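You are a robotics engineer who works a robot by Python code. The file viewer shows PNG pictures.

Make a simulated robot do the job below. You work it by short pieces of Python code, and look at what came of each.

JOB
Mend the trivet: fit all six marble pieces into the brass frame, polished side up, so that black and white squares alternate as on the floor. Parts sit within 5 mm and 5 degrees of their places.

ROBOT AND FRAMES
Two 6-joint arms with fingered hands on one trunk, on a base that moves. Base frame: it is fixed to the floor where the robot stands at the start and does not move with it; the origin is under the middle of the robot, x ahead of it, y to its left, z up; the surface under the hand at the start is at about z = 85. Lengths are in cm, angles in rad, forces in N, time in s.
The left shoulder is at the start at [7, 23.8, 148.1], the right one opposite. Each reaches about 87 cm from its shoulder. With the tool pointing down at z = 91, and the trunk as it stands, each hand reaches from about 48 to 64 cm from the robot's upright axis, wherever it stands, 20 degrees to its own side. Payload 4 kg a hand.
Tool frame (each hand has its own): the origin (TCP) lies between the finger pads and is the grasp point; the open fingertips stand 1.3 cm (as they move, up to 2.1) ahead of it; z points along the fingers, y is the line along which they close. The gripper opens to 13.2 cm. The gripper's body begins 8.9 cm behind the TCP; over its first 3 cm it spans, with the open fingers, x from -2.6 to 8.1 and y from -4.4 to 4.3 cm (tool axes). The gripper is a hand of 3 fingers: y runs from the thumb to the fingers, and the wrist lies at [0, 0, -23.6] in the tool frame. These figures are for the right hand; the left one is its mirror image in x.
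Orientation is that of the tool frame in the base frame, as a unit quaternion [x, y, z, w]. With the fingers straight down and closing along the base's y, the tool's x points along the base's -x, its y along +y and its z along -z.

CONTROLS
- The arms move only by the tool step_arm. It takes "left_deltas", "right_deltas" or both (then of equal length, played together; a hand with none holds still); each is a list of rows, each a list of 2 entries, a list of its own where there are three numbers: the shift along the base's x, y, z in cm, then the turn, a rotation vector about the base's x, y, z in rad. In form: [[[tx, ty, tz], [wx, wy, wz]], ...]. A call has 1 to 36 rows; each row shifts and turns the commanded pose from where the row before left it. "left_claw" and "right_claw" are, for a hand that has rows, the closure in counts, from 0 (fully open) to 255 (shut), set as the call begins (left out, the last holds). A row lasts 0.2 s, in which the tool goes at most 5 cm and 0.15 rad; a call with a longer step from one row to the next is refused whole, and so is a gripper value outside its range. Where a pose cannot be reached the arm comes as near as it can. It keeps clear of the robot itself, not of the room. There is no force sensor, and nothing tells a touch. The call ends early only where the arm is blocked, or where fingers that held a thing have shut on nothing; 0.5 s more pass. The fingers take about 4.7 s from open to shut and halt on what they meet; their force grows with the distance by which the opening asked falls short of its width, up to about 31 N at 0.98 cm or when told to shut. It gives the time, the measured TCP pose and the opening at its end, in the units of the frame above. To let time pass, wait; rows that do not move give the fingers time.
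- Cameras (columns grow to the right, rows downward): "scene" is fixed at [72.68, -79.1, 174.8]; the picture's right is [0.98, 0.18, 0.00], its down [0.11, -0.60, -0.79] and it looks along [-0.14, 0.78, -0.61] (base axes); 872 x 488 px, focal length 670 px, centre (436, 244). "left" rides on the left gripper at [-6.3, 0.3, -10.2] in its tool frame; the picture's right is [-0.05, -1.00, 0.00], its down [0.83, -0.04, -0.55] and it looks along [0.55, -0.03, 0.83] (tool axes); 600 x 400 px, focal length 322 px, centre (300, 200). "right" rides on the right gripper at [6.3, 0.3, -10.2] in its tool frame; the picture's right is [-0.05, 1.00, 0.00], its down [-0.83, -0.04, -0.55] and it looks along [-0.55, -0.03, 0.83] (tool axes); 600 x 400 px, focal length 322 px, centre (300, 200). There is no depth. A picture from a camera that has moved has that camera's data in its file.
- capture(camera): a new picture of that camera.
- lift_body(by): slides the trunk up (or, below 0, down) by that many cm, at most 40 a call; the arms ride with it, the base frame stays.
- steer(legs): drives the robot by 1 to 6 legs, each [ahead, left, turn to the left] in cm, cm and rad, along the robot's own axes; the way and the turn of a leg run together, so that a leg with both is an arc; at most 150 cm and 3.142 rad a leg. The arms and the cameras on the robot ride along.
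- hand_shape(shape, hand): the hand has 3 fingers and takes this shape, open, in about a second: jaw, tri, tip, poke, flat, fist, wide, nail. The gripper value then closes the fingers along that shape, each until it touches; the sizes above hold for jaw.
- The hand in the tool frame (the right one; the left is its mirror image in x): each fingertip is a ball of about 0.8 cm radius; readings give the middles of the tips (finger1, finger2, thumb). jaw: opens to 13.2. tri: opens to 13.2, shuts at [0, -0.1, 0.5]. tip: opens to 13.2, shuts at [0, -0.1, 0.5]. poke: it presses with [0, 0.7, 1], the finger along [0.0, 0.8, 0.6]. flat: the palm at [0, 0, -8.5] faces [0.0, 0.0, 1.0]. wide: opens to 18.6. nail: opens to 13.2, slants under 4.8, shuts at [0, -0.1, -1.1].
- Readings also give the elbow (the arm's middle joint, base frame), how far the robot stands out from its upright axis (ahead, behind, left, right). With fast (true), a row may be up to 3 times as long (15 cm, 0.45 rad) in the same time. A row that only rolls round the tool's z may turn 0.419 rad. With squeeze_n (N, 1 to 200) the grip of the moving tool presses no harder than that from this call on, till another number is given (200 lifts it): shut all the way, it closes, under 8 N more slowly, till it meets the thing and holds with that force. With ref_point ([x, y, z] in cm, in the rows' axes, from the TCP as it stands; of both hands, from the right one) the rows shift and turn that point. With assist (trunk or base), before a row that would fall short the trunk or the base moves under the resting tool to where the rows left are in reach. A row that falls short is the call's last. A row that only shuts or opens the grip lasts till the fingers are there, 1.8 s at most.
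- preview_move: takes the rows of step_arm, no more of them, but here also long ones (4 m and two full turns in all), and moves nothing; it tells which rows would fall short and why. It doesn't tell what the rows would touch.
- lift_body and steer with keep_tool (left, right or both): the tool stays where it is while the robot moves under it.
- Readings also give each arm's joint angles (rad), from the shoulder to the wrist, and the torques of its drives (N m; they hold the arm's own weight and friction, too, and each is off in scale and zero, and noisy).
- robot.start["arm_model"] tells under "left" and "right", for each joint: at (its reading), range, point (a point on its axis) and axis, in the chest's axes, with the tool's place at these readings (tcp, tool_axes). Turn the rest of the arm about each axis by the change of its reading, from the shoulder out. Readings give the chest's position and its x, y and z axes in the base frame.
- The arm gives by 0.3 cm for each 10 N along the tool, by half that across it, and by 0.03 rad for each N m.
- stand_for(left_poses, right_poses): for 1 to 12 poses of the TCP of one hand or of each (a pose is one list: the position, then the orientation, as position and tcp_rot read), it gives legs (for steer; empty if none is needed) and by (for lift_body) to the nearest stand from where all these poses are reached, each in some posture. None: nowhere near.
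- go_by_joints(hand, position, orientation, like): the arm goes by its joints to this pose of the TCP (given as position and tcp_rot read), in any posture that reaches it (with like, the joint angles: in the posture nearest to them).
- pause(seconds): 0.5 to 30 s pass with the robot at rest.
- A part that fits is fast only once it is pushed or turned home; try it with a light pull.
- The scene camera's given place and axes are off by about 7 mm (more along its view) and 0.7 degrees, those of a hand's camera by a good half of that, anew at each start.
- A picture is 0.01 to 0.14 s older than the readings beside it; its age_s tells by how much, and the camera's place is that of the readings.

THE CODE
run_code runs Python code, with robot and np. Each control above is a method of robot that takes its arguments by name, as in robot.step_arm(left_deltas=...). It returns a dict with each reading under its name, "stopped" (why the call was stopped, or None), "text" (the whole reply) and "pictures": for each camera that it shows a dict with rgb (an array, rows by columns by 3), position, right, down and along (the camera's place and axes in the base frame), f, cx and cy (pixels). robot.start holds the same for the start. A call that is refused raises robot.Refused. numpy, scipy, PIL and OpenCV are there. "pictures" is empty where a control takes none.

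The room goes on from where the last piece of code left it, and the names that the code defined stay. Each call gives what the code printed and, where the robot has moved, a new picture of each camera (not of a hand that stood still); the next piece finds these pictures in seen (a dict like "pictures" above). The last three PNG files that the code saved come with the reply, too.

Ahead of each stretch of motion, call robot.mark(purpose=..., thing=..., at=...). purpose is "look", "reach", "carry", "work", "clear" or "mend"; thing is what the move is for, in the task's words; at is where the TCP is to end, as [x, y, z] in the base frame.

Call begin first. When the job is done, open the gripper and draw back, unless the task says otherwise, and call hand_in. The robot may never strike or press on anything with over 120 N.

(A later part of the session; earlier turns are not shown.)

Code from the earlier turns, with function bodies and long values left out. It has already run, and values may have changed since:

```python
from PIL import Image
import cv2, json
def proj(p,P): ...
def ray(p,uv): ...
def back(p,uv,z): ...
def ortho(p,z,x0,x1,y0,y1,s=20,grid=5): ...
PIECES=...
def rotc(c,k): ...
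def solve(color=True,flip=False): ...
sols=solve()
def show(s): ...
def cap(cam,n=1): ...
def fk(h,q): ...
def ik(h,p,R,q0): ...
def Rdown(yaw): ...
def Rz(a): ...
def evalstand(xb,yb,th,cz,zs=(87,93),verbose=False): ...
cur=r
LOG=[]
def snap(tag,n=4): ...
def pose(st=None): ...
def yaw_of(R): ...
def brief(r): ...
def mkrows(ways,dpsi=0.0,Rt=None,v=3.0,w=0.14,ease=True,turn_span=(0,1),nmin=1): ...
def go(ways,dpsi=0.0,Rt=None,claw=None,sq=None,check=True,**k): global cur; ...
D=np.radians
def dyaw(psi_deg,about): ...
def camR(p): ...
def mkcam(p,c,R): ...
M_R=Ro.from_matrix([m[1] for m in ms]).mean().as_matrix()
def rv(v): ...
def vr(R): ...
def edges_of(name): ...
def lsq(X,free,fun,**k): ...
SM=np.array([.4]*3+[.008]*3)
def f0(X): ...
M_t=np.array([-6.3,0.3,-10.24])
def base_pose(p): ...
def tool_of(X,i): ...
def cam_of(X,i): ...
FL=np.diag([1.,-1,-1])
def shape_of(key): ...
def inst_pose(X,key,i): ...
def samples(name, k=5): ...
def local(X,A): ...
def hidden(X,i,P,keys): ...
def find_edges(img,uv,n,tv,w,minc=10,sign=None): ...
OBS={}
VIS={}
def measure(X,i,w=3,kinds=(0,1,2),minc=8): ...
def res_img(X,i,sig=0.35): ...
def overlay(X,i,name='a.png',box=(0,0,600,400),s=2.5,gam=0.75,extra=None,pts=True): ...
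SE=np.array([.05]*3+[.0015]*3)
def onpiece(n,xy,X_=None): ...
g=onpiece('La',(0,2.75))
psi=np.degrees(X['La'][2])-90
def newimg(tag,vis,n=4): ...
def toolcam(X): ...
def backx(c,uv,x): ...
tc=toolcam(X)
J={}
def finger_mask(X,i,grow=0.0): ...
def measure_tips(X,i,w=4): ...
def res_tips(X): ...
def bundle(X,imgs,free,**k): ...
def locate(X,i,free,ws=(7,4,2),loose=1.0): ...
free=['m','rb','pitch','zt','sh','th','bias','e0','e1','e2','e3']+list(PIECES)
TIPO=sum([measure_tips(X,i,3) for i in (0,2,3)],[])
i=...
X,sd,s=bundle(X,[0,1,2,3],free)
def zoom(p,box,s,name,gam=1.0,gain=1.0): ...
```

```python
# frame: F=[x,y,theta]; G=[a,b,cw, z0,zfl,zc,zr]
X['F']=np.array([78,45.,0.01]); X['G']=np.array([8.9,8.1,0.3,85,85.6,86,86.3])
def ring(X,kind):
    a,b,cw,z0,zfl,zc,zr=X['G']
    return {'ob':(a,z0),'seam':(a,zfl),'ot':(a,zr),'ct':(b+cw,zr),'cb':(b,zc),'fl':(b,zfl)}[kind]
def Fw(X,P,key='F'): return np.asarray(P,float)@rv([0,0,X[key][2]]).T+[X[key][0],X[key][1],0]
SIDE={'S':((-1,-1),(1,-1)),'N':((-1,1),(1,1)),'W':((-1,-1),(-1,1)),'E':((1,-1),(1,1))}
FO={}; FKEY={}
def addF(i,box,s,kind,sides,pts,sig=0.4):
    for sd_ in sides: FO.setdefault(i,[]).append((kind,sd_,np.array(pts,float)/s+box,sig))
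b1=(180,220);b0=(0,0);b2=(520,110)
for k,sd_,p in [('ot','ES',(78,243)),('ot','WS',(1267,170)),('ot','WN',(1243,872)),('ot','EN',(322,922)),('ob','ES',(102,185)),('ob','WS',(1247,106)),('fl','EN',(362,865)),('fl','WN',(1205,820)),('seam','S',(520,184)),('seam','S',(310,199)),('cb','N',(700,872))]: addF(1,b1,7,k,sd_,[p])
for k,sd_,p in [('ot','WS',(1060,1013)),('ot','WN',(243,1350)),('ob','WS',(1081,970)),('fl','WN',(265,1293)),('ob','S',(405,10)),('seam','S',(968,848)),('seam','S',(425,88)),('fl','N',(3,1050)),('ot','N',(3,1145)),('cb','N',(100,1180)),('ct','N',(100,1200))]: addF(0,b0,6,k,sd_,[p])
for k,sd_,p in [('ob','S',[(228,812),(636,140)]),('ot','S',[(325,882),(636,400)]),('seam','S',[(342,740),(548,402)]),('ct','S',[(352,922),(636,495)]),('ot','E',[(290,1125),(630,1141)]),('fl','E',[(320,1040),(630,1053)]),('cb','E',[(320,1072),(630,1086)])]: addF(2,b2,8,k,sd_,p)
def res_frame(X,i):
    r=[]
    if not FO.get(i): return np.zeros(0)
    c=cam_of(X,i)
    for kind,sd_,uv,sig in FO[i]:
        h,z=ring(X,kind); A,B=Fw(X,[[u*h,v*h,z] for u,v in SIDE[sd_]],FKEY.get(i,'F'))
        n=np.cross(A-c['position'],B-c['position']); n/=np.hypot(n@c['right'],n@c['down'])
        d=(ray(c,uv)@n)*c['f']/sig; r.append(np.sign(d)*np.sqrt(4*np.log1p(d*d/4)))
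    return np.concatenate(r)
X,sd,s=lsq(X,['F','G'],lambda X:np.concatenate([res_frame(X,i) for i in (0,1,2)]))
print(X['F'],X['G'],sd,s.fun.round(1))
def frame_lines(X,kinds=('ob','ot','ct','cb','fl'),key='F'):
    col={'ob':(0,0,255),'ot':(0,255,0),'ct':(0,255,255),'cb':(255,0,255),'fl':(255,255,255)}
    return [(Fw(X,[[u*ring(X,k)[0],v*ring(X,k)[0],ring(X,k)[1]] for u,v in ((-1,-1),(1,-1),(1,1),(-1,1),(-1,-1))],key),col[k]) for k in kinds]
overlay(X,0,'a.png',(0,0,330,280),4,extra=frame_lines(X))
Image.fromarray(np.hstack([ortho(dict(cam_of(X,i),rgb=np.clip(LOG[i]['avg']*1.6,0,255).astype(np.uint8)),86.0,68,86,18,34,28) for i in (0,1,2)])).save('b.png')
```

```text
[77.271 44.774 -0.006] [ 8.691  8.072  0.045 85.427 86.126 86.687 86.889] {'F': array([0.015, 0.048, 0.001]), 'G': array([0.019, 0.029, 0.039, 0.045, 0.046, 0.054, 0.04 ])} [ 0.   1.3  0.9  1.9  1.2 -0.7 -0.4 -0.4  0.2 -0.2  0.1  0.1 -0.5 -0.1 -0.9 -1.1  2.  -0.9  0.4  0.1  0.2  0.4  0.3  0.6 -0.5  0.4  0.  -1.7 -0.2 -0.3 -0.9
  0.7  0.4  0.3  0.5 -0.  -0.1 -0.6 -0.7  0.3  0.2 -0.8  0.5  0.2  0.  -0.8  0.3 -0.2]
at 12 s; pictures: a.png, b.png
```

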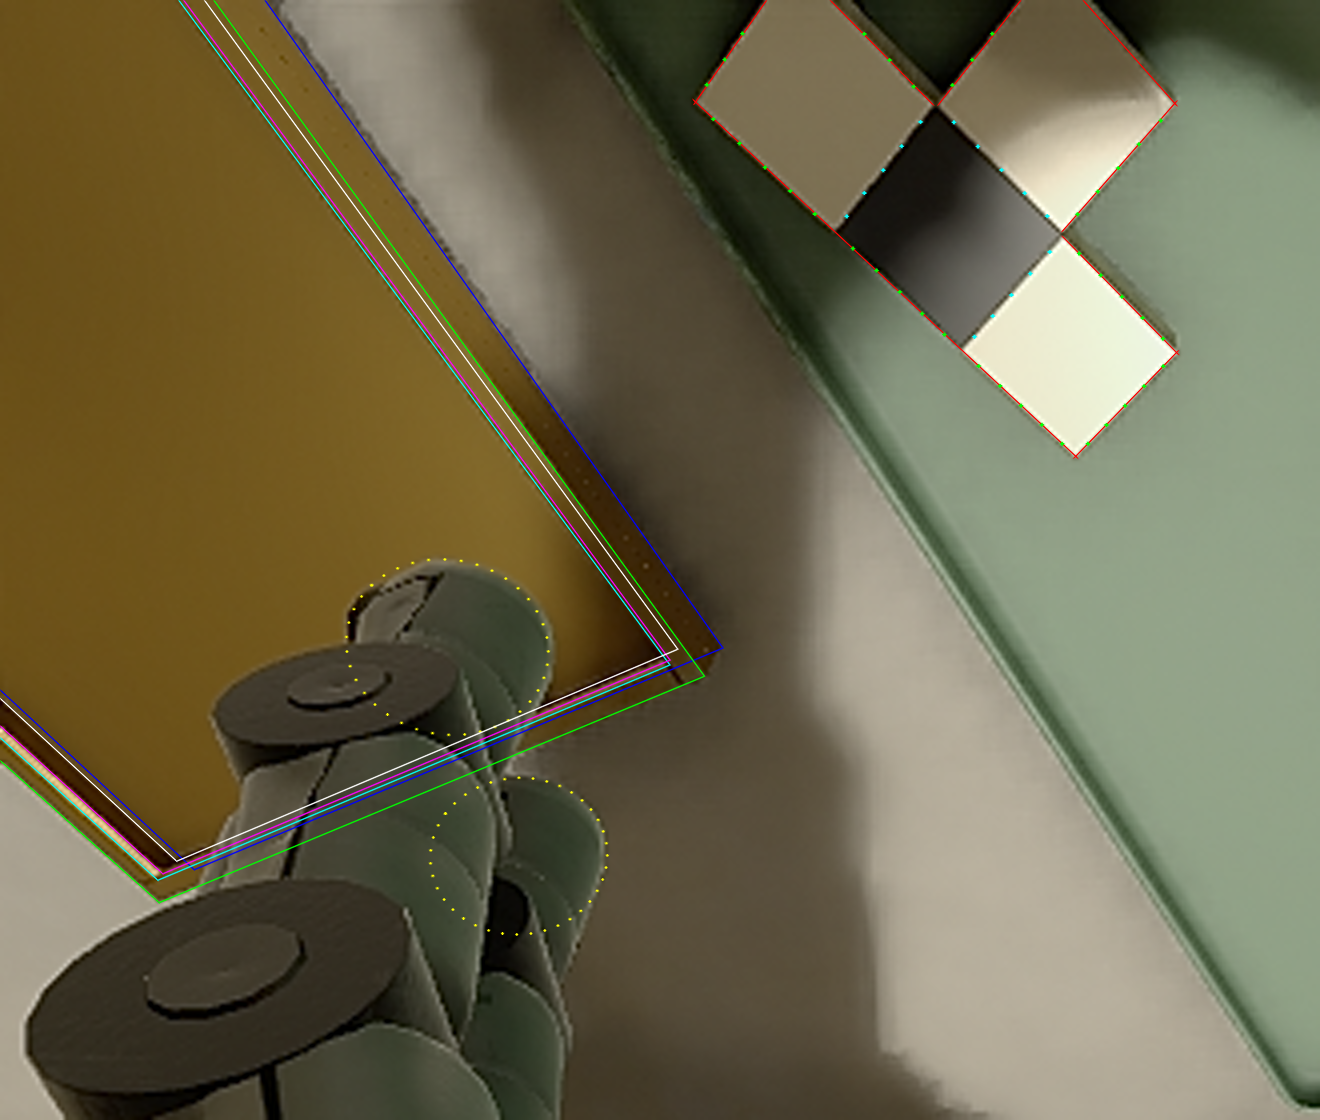

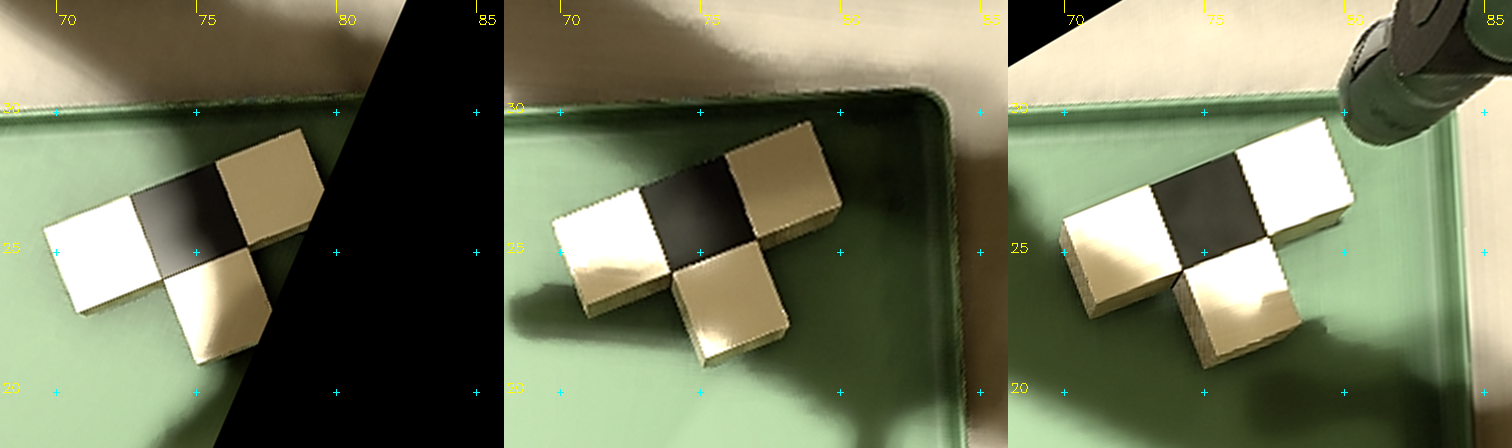

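```python
_pose=pose
def pose(st=None):
    if st is None and LOG and LOG[-1]['st']['t']==cur['t']: return tool_of(X,len(LOG)-1)
    return _pose(st)
def claw_for(gap): return int(round(255*(1-gap/13.17)))
def grip(claw,sq=None,n=1):
    global cur
    kw={} if sq is None else {'squeeze_n':sq}
    cur=robot.step_arm(left_deltas=[[[0,0,0],[0,0,0]]]*n,left_claw=claw,**kw); brief(cur)
g=onpiece('La',(0,2.75)); psi=np.degrees(X['La'][2])-90
robot.mark(purpose='reach',thing='marble piece (short L with white corner)',at=[g[0],g[1],87.12])
go([[g[0],g[1],87.12]],dyaw(psi,0),Rdown(D(psi)),claw=claw_for(4.2),v=1.5)
i=newimg('atLa',['La','Lb'])
X,sd,s=locate(X,i,['e%d'%i],loose=2); print(X['e%d'%i],tool_of(X,i)[0],g,np.degrees(yaw_of(tool_of(X,i)[1])),psi)
overlay(X,i,'a.png')
t,R=tool_of(X,i)
if np.abs(t-[g[0],g[1],87.12]).max()<0.15:
    grip(255,12)
    i=newimg('gripLa',['La','Lb']); overlay(X,i,'b.png')
```

```text
5 rows
stopped None t 13.3 p [77.02  6.55 87.12] psi -68.08 z axis [ 0.003  0.001 -1.   ] gap 4.11 tips [[-1.29, 2.89, 0.61], [1.26, 2.77, 0.57], [0.01, -2.99, 0.43]] 
 q [0.426, 0.073, 0.0, 1.196, 0.065, -1.614, -2.327] tq [13.25, 0.67, 0.23, 6.62, 0.0, 0.02, 0.01] chest [16.24, 6.55, 140.11]
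[ 0.042 -0.02  -0.035 -0.     0.    -0.001] [77.059  6.513 87.02 ] [76.947  6.47 ] -68.1855561003507 -68.27957186322898
stopped None t 14.6 p [77.02  6.53 87.11] psi -68.14 z axis [ 0.003 -0.002 -1.   ] gap 2.68 tips [[-1.24, 1.97, 0.51], [1.24, 2.13, 0.51], [-0.01, -2.31, 0.36]] 
 q [0.424, 0.073, 0.0, 1.196, 0.066, -1.614, -2.327] tq [13.36, 1.56, 0.32, 6.7, 0.07, 0.03, -0.01] chest [16.26, 6.55, 140.1]
at 15 s; pictures: scene, left, a.png, b.png
```

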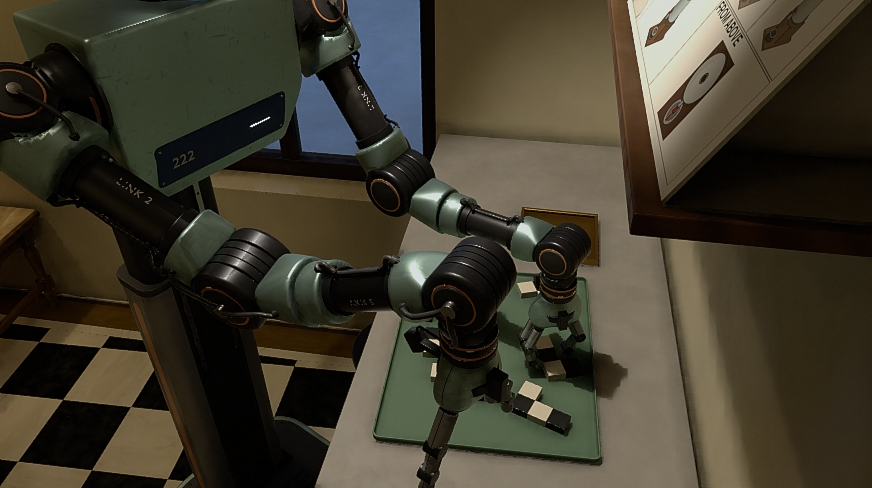

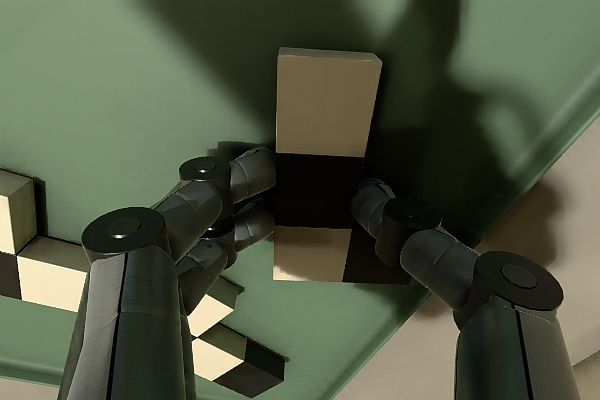

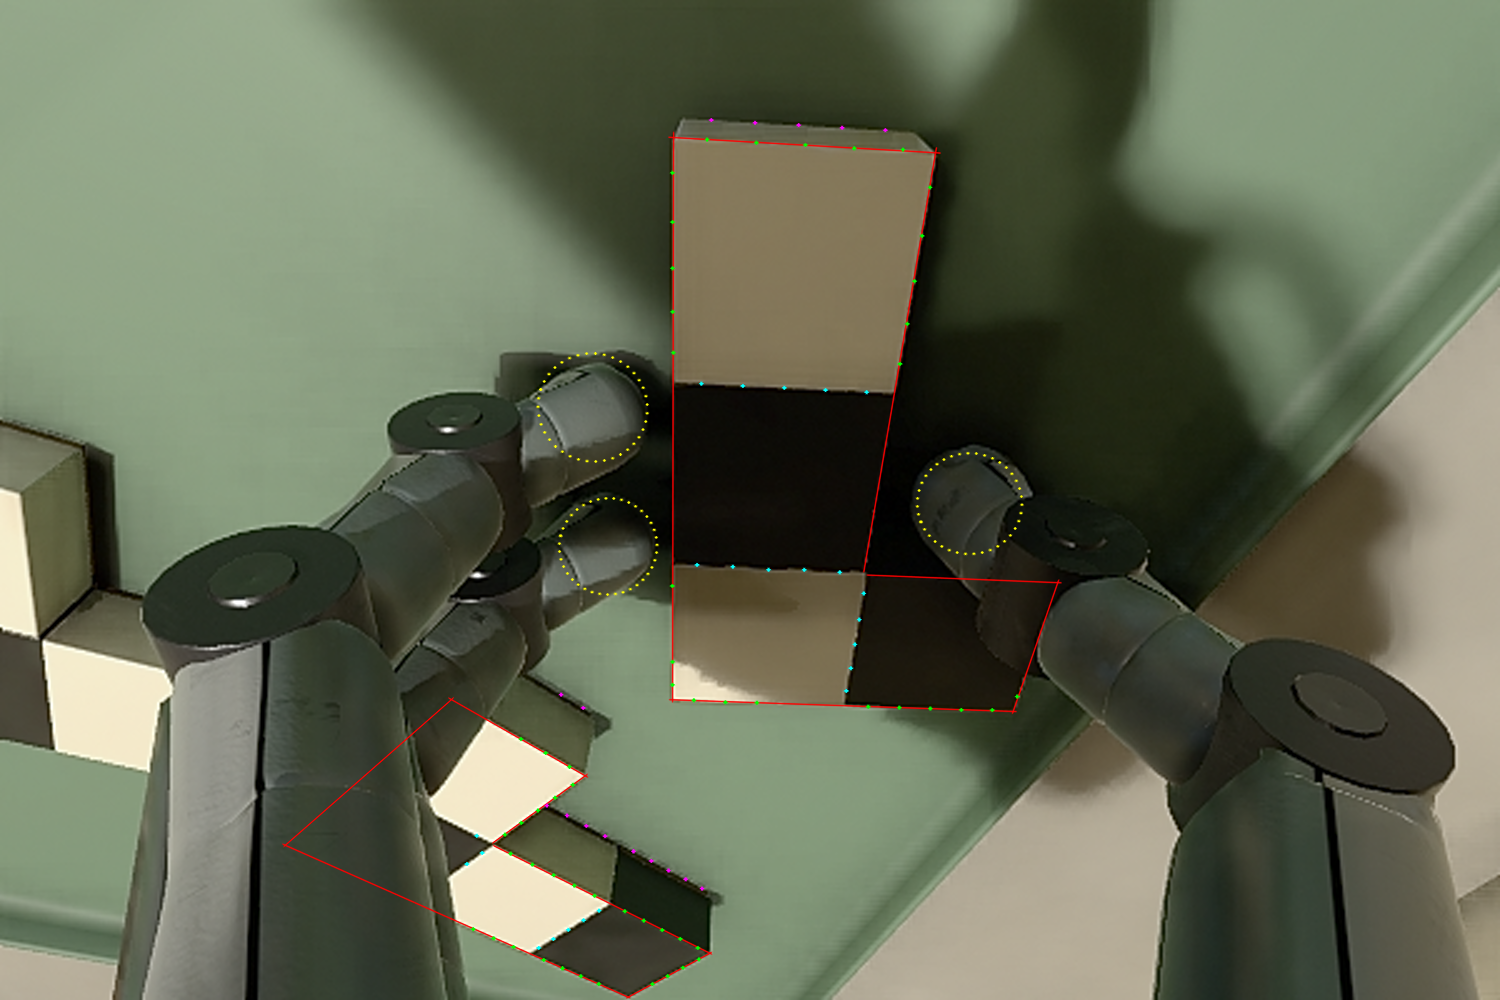

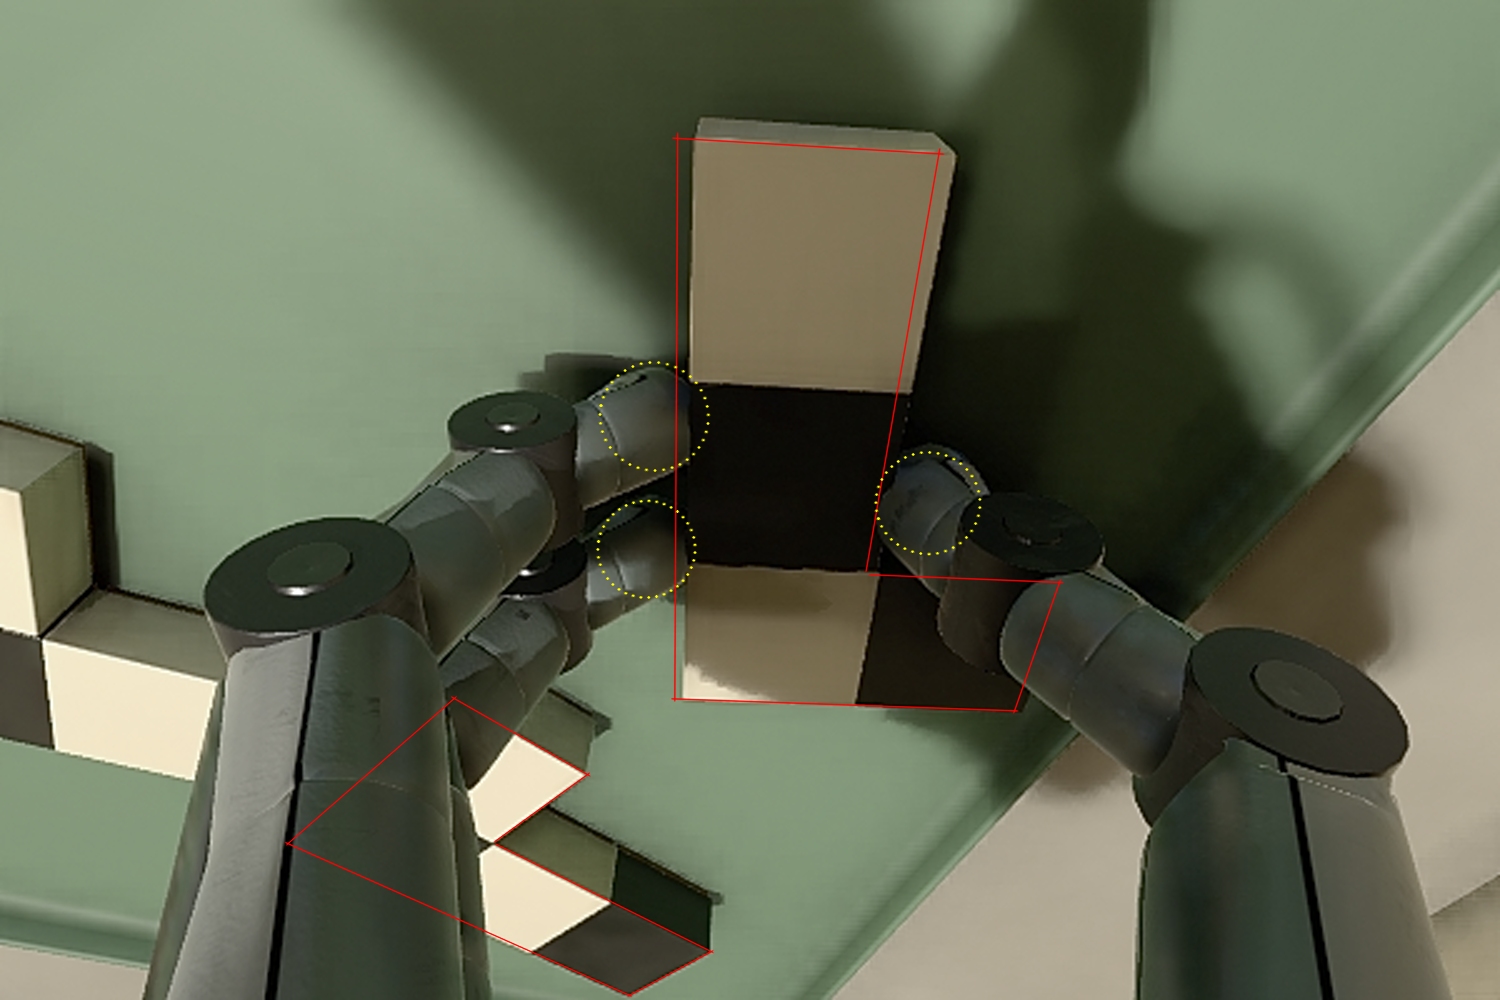

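```python
SOL=sols[0]
BIAS={'La':(.05,-.05),'N':(.05,.05),'L5':(-.05,.05),'V':(-.05,-.05),'T':(-.04,0),'Lb':(0,0)}
def target(n,key='F'):
    _,k,ox,oy,_=SOL[n]; P=Fw(X,[(ox-2)*X['pitch']+BIAS[n][0],(oy-2)*X['pitch']+BIAS[n][1],0],key)
    return np.array([P[0],P[1],X[key][2]+k*np.pi/2])
def to6(t,R):
    z=R[:,2]; ax=np.cross([0,0,1.],z); s_=np.linalg.norm(ax); w=ax/max(s_,1e-12)*np.arctan2(s_,z[2]); return np.r_[t,w[:2],yaw_of(rv(w).T@R)]
def inhand_from(key,i):
    t,R=inst_pose(X,key,i); tt,Rt=tool_of(X,i); return to6(FL@Rt.T@(t-tt),FL@Rt.T@R)
def tool_for(h,tg,ztop,level=True):
    Rh=FL@rv([h[3]*level,h[4]*level,0])@rv([0,0,h[5]]); Rt=rv([0,0,tg[2]])@Rh.T
    return np.array([tg[0],tg[1],ztop])-Rt@FL@h[:3],Rt
k='La#5'; X[k]=inhand_from('La',5); X[k][1]+=0.2; VIS[5]=[k,'Lb']
X,sd,s=locate(X,5,['e5',k]); print(X[k],sd[k],X['e5'])
h=X[k]; t,R=tool_for(h,target('La'),90.5,False); print(t,np.degrees(yaw_of(R)))
robot.mark(purpose='carry',thing='marble piece (short L with white corner)',at=[t[0],t[1],88.0])
p0=pose()[0]
go([p0+[0,0,1.5],p0+[0.1,1.0,3.4],p0+[0.4,4,4.6],t+[-.3,-3,1.0],t],dyaw(np.degrees(yaw_of(R)),70),R,v=2.4,turn_span=(0.08,0.95))
i=newimg('La over',[]); k='La#%d'%i; X[k]=h.copy(); VIS[i]=[k]
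X,sd,s=locate(X,i,[k]); print(X[k],sd[k])
overlay(X,i,'a.png',extra=frame_lines(X,('ot','fl')))
```

```text
[ 2.721  0.074  0.001 -0.002  0.001  1.564] [0.008 0.009 0.014 0.006 0.003 0.002] [ 0.03  -0.019 -0.032  0.     0.    -0.   ]
[80.955 38.216 90.499] 0.04770576574303601
16 rows
stopped stopped in row 5 (left hand): the held thing left the tool; the commanded pose is now the measured one t 15.9 p [77.95 13.28 91.84] psi -51.95 z axis [ 0.006 -0.005 -1.   ] gap 0.76 tips [[-1.16, 1.03, 0.48], [1.17, 0.96, 0.45], [-0.02, -1.2, 0.44]] 
 q [0.361, 0.25, 0.0, 1.405, 0.239, -1.759, -2.059] tq [12.68, 3.67, 0.21, 5.97, 0.11, -0.02, -0.03] chest [16.24, 6.58, 140.29]
code13:27: RuntimeWarning: invalid value encountered in sqrt
  try: sd=un(np.sqrt(np.diag(np.linalg.inv(s.jac.T@s.jac))))
[ 2.789  0.451  0.309 -0.037 -0.38   1.761] [1067765.571  370968.157 1213685.346  674514.884 2097152.            nan]
at 16 s; pictures: scene, left, a.png
```

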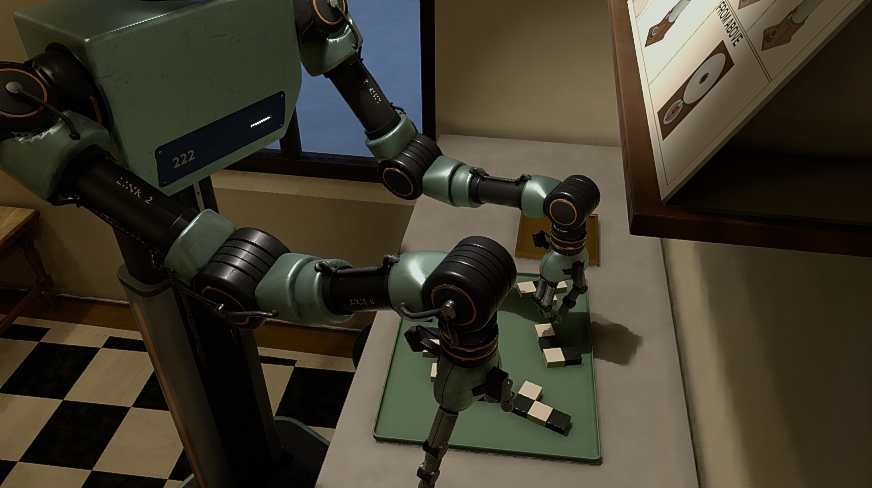

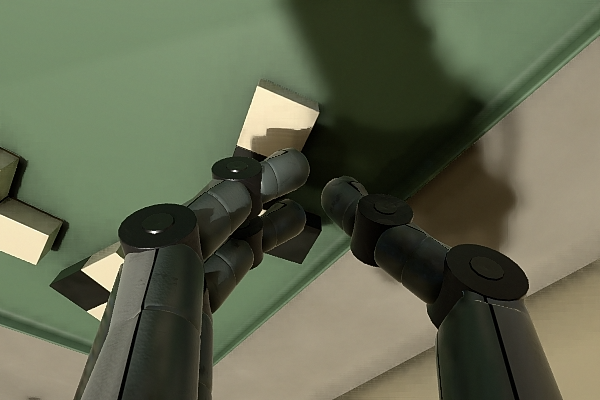

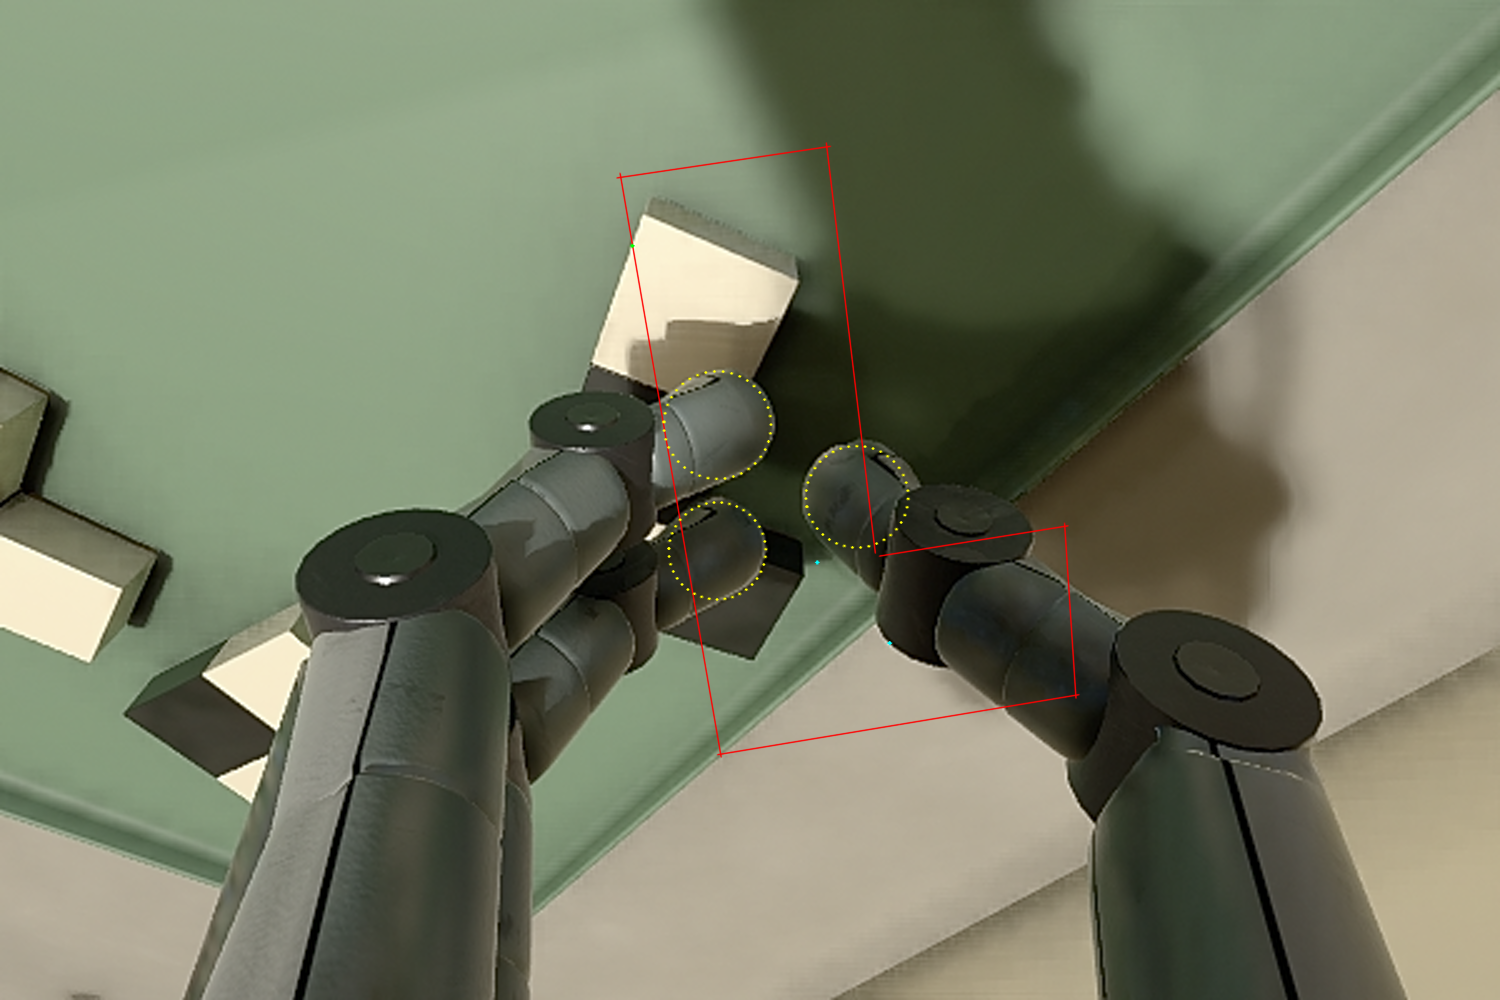

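```python
zoom(LOG[5],(200,120,440,290),6,'a.png',0.55,1.6)
zoom(LOG[4],(200,120,440,290),6,'b.png',0.55,1.6)
sc=cap('scene',6); zoom(sc,(500,240,620,390),8,'c.png',0.7,1.3)
print(cur['text'])
```

```text
t: 15.9
left_position: [77.95, 13.28, 91.84]
left_tcp_rot: [0.899, -0.438, 0.004, 0.001]
left_finger_gap: 0.76
left_shape: jaw
left_fingertips: [[-1.16, 1.03, 0.48], [1.17, 0.96, 0.45], [-0.02, -1.2, 0.44]]
left_joint angles: [0.361, 0.25, 0.0, 1.405, 0.239, -1.759, -2.059]
left_joint torques: [12.68, 3.67, 0.21, 5.97, 0.11, -0.02, -0.03]
left_elbow: [48.39, 25.55, 112.22]
right_position: [66.8, -30.31, 109.76]
right_tcp_rot: [0.229, 0.973, 0.0, -0.001]
right_finger_gap: 13.19
right_shape: jaw
right_fingertips: [[1.18, 7.43, 0.49], [-1.27, 7.36, 0.43], [-0.07, -7.53, 0.42]]
right_joint angles: [0.873, -0.283, 0.0, 1.134, -0.201, -2.018, -1.44]
right_joint torques: [15.41, -3.1, 0.76, 5.25, -0.02, 0.33, 0.19]
right_elbow: [38.39, -21.14, 122.39]
left joints allow a turn about the tool's z of: [0.873, -5.061]
trunk travel left (down, up): [-84.8, 9.2]
robot x, y, heading: [15.71, 6.94, -0.46]
stands out: [66.6, 26.2, 39.5, 30.4]
chest position: [16.24, 6.58, 140.29]
chest axes: [[0.8955, -0.4451, -0.0029], [0.4451, 0.8955, -0.0014], [0.0032, 0.0, 1.0]]
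stopped in row 5 (left hand): the held thing left the tool; the commanded pose is now the measured one
at 16 s; pictures: a.png, b.png, c.png
```

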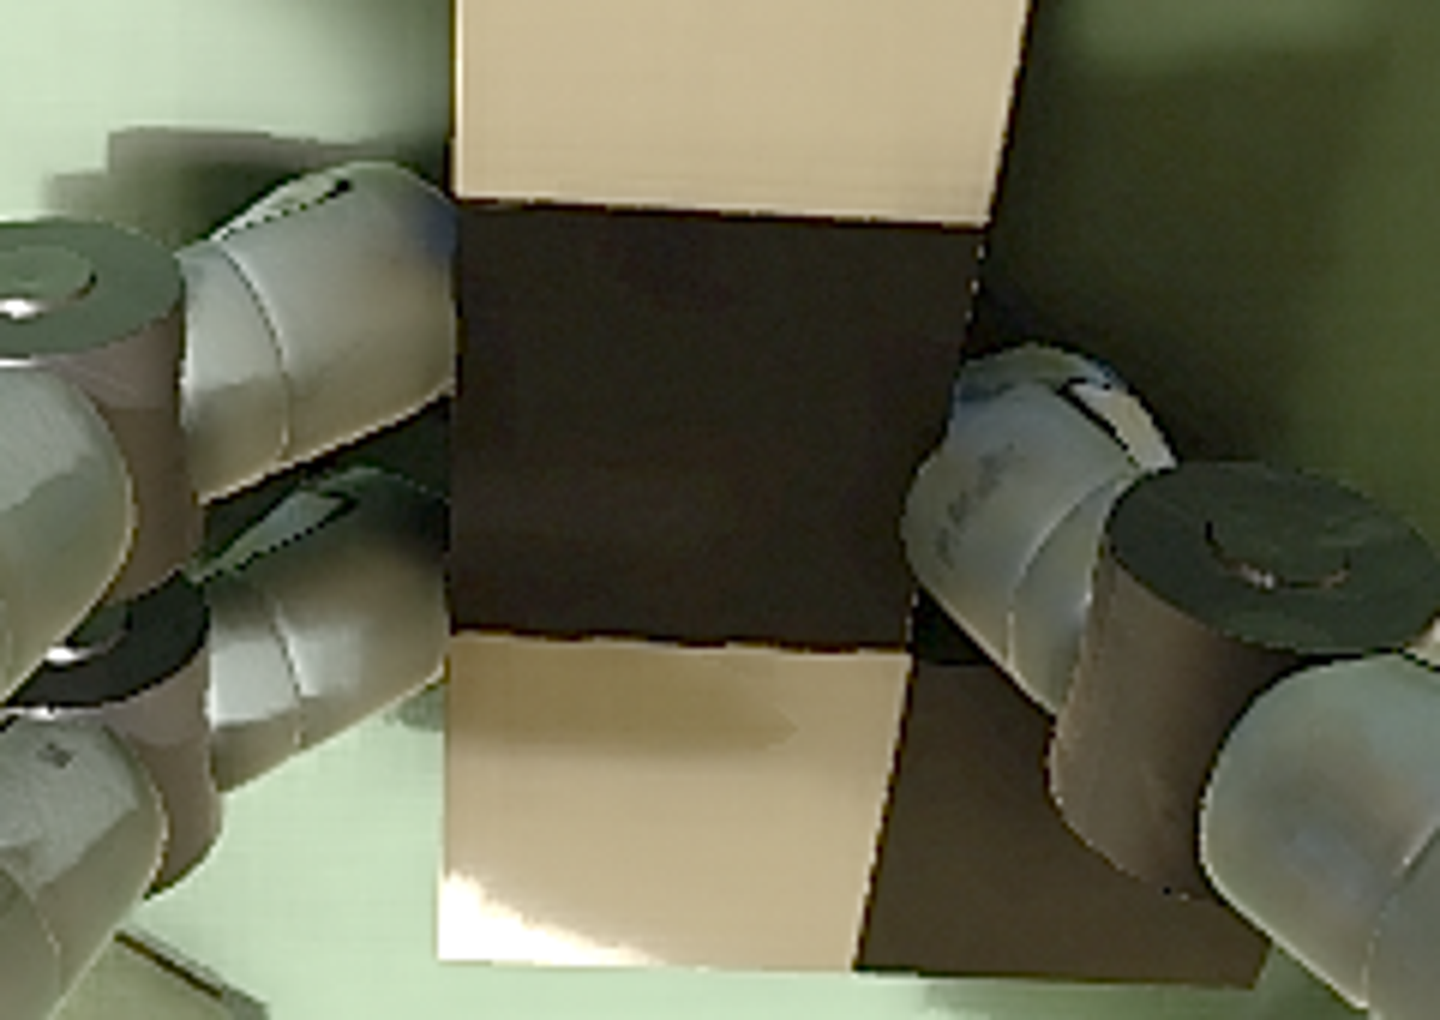

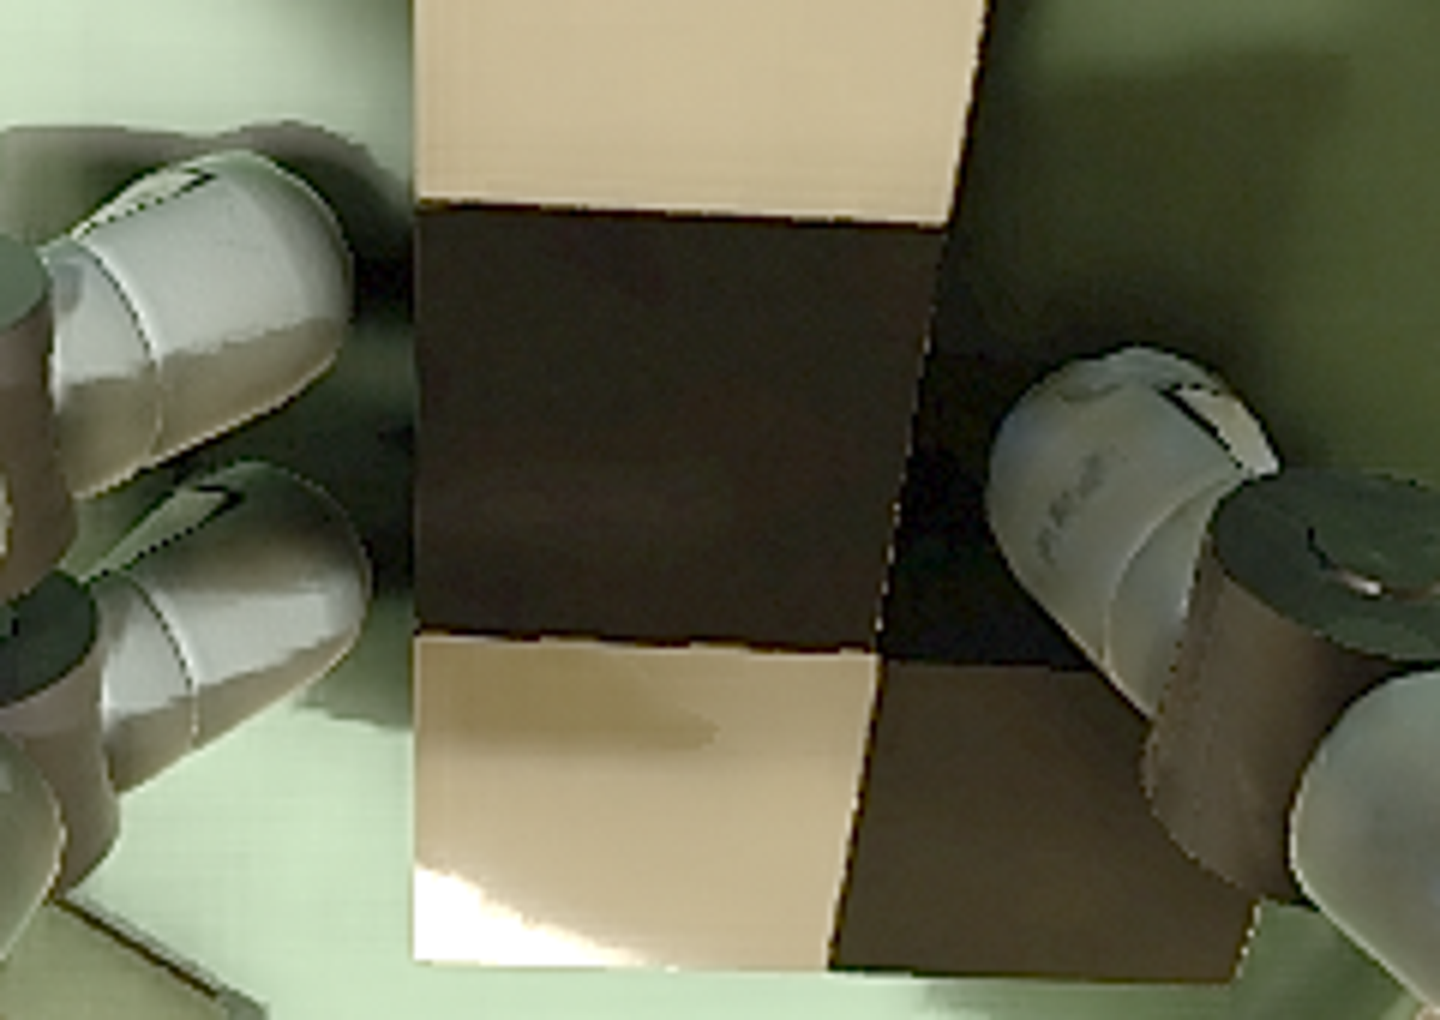

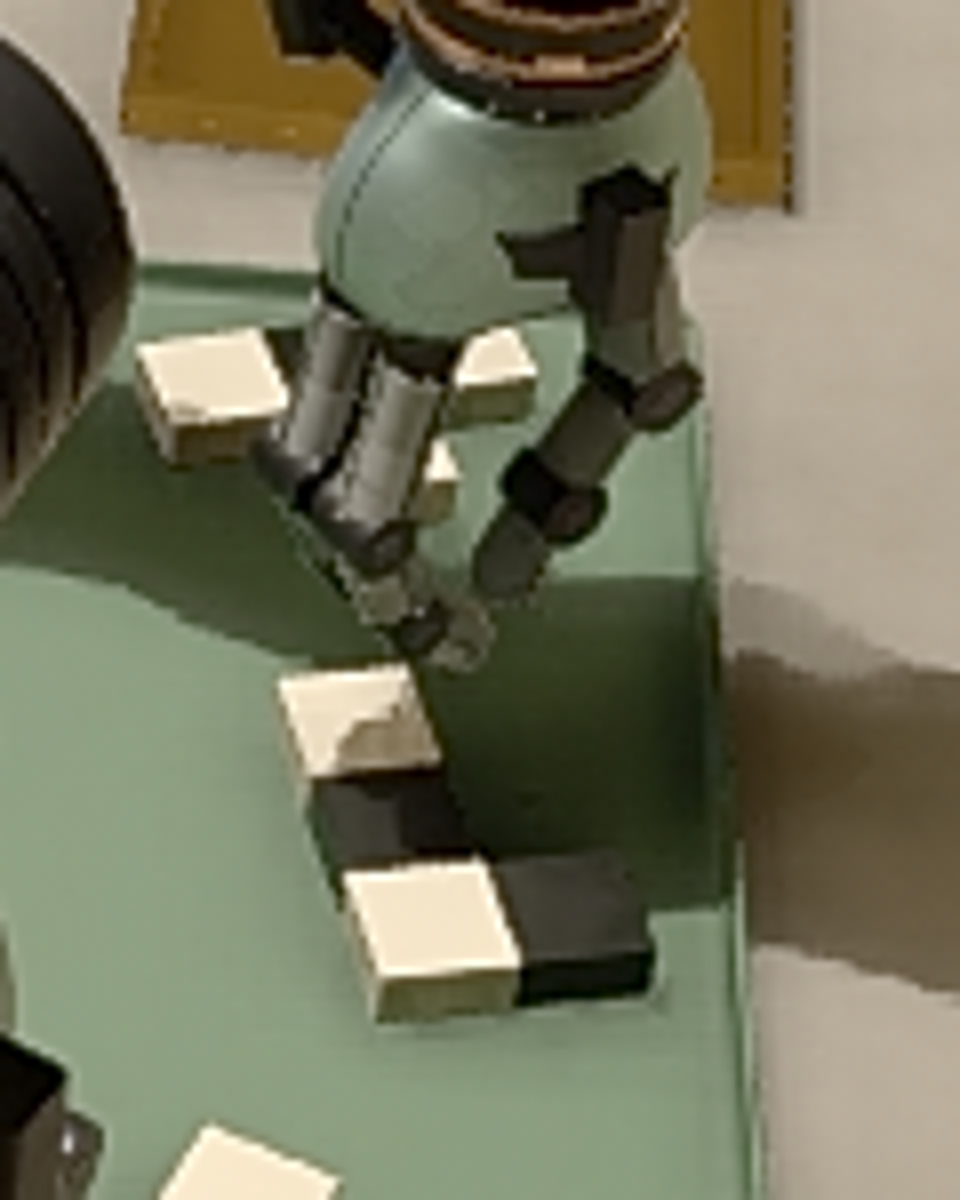

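```python
def init_from(i,s,cl,z):
    c=np.array(cl,float); W=back(cam_of(X,i),c[:,:2]/s,z)[:,:2]; Lc=c[:,2:]*X['pitch']
    a=W-W.mean(0); b=Lc-Lc.mean(0); th=np.arctan2((b[:,0]*a[:,1]-b[:,1]*a[:,0]).sum(),(a*b).sum())
    return np.r_[W.mean(0)-Rz(th)[:2,:2]@Lc.mean(0),th]
def shape_of(key):
    for c in '@#!.': key=key.split(c)[0]
    return key
X['La.2']=init_from(6,2.5,[(644,213,-.5,2.5),(798,280,.5,2.5),(592,363,-.5,1.5),(753,660,1.5,-.5),(803,575,1.5,.5)],X['zt'])
VIS[6]=['La.2','Lb','N']
X,sd,s=locate(X,6,['e6','La.2']); print(X['e6'],X['La.2'])
X['shb']=X['sh']
imgs=[0,1,2,3,4,6]
for i in imgs: measure(X,i,2)
free=['m','rb','pitch','zt','sh','shb','th','bias','La.2']+['e%d'%i for i in imgs]+list(PIECES)
X,sd,s=bundle(X,imgs,free)
for f in free: print(f,X[f],sd[f])
g=onpiece('La.2',(0,2.7)); psi=np.degrees(X['La.2'][2])-90
robot.mark(purpose='mend',thing='marble piece (short L with white corner)',at=[g[0],g[1],86.95])
go([[g[0],g[1],88.9]],dyaw(psi,-20),Rdown(D(psi)),claw=claw_for(4.3),v=0.95)
i=newimg('overLa2',['La.2','Lb','N'])
X,sd,s=locate(X,i,['e%d'%i],loose=2); print(X['e%d'%i],tool_of(X,i)[0],g,np.degrees(yaw_of(tool_of(X,i)[1])),psi)
```

```text
[ 0.005  0.011 -0.047  0.    -0.    -0.   ] [77.904  7.058  0.306]
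m [-0.644  0.564  0.117  0.002  0.001 -0.001] [0.026 0.028 0.053 0.001 0.001 0.003]
rb [0.806 0.837] [0.029 0.031]
pitch 3.188306409601612 0.010147103071309789
zt 87.07190986383631 0.07926228521748968
sh 0.05798364591704202 0.002420367622402353
shb 0.09175664701150538 0.008200127151952273
th 1.5026270469190426 0.016086077465106336
bias 0.07844865926937293 0.022229400936829142
La.2 [77.884  7.086  0.305] [0.041 0.048 0.004]
e0 [ 0.018  0.009  0.011 -0.001  0.001  0.   ] [0.039 0.038 0.034 0.001 0.001 0.001]
e1 [-0.027  0.011  0.    -0.     0.001  0.   ] [0.034 0.035 0.029 0.001 0.001 0.001]
e2 [ 0.039 -0.002 -0.018 -0.001  0.     0.   ] [0.032 0.031 0.025 0.001 0.001 0.001]
e3 [-0.048 -0.013  0.032 -0.     0.001  0.001] [0.029 0.028 0.026 0.001 0.001 0.001]
e4 [ 0.022 -0.013 -0.    -0.    -0.    -0.001] [0.03  0.029 0.034 0.001 0.001 0.001]
e6 [-0.004  0.007 -0.025  0.    -0.    -0.   ] [0.032 0.038 0.03  0.001 0.001 0.001]
L5 [53.051 17.642  0.057] [0.069 0.069 0.003]
V [56.151  5.57   0.085] [0.064 0.069 0.004]
N [58.7    0.048  0.055] [0.067 0.073 0.003]
T [74.803 25.884  0.374] [0.042 0.04  0.003]
La [77.937  3.951  0.379] [0.043 0.044 0.003]
Lb [73.255 -4.661 -0.352] [0.064 0.067 0.003]
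6 rows
stopped None t 17.7 p [77.08  9.68 88.97] psi -72.75 z axis [ 0.    -0.003 -1.   ] gap 4.24 tips [[-1.17, 2.95, 0.56], [1.28, 2.95, 0.58], [0.01, -3.13, 0.44]] 
 q [0.379, 0.147, 0.0, 1.311, 0.14, -1.686, -2.417] tq [12.75, 1.86, 0.18, 6.7, -0.05, -0.09, -0.02] chest [16.12, 6.45, 140.21]
[-0.004 -0.043 -0.048  0.001  0.     0.001] [77.     9.628 88.887] [77.073  9.661] -72.67015273566342 -72.51939459880293
at 18 s; pictures: scene, left
```

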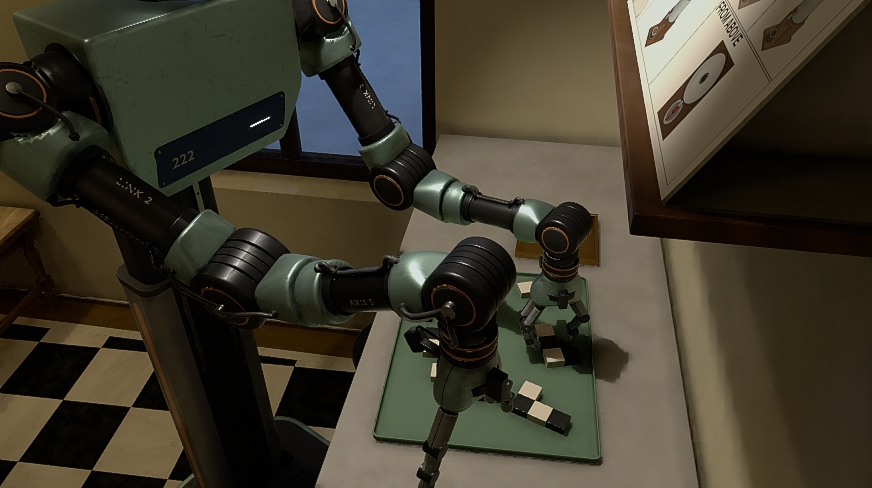

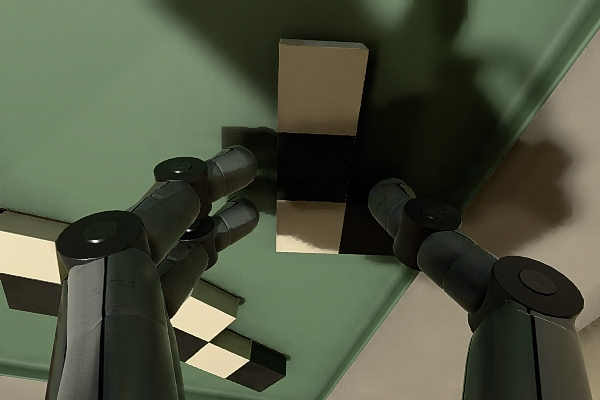

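```python
def held_img(tag,n,h,others,ws=(7,4,2)):
    global X
    i=newimg(tag,[]); k='%s#%d'%(n,i); X[k]=h.copy(); VIS[i]=[k]+list(others)
    X,sd,s=locate(X,i,['e%d'%i,k],ws=ws); t,R=inst_pose(X,k,i)
    print(i,tag,'in hand',X[k],'+-',sd[k],'\n   world',to6(t,R),'tool',tool_of(X,i)[0],'n',[(o[0],len(o[1])) for o in OBS[i]],'rms %.2f'%np.sqrt(np.mean(s.fun**2)))
    return i,k
go([[g[0],g[1],86.93]],dyaw(psi,0),Rdown(D(psi)),v=1.0)
i=newimg('atLa2',['La.2','Lb','N'])
X,sd,s=locate(X,i,['e%d'%i],loose=2); print(X['e%d'%i],tool_of(X,i)[0])
h=inhand_from('La.2',i); print(h)
grip(255,22)
h[1]=0.08
i,k=held_img('gripLa2','La',h,['Lb','N'])
zoom(LOG[i],(200,120,440,290),5,'a.png',0.55,1.6)
go([pose()[0]+[0,0,0.8]],v=0.45)
i,k=held_img('liftLa2','La',X[k],['Lb','N'])
zoom(LOG[i],(200,120,440,290),5,'b.png',0.55,1.6)
overlay(X,i,'c.png',s=2)
```

```text
2 rows
stopped None t 18.4 p [77.3   9.87 86.92] psi -72.75 z axis [-0.001 -0.004 -1.   ] gap 4.24 tips [[-1.17, 2.95, 0.56], [1.28, 2.95, 0.58], [0.01, -3.13, 0.44]] 
 q [0.386, 0.147, 0.0, 1.239, 0.14, -1.623, -2.426] tq [12.45, 2.32, 0.2, 6.52, 0.07, 0.06, 0.02] chest [16.14, 6.46, 140.21]
[-0.023 -0.047  0.002  0.001  0.     0.001] [77.246  9.836 86.922]
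[ 2.815 -0.211  0.144  0.002  0.002  1.573]
stopped None t 19.7 p [77.29  9.88 86.88] psi -72.75 z axis [ 0.    -0.003 -1.   ] gap 2.61 tips [[-1.24, 2.03, 0.54], [1.14, 2.13, 0.52], [0.03, -2.23, 0.4]] 
 q [0.384, 0.147, 0.0, 1.239, 0.138, -1.621, -2.424] tq [12.85, 1.63, 0.23, 6.64, 0.04, 0.07, 0.03] chest [16.14, 6.46, 140.2]
9 gripLa2 in hand [ 2.829  0.046  0.195 -0.     0.003  1.562] +- [0.01  0.008 0.014 0.005 0.003 0.001] 
   world [78.132  7.171 87.083 -0.     0.002  0.294] tool [77.246  9.857 86.881] n [('La#9', 41), ('Lb', 28), ('N', 6)] rms 0.44
2 rows
stopped None t 20.6 p [77.28  9.81 87.74] psi -72.75 z axis [ 0.    -0.003 -1.   ] gap 2.6 tips [[-1.24, 2.03, 0.54], [1.14, 2.13, 0.52], [0.03, -2.23, 0.4]] 
 q [0.382, 0.147, 0.0, 1.269, 0.14, -1.648, -2.421] tq [12.77, 2.24, 0.15, 7.15, 0.04, -0.07, 0.04] chest [16.15, 6.46, 140.2]
10 liftLa2 in hand [ 2.832  0.038  0.187 -0.003  0.007  1.561] +- [0.011 0.008 0.015 0.005 0.003 0.001] 
   world [78.082  7.088 87.878  0.004  0.006  0.291] tool [77.205  9.781 87.685] n [('La#10', 40), ('Lb', 42), ('N', 6)] rms 0.42
at 21 s; pictures: scene, left, a.png, b.png, c.png
```

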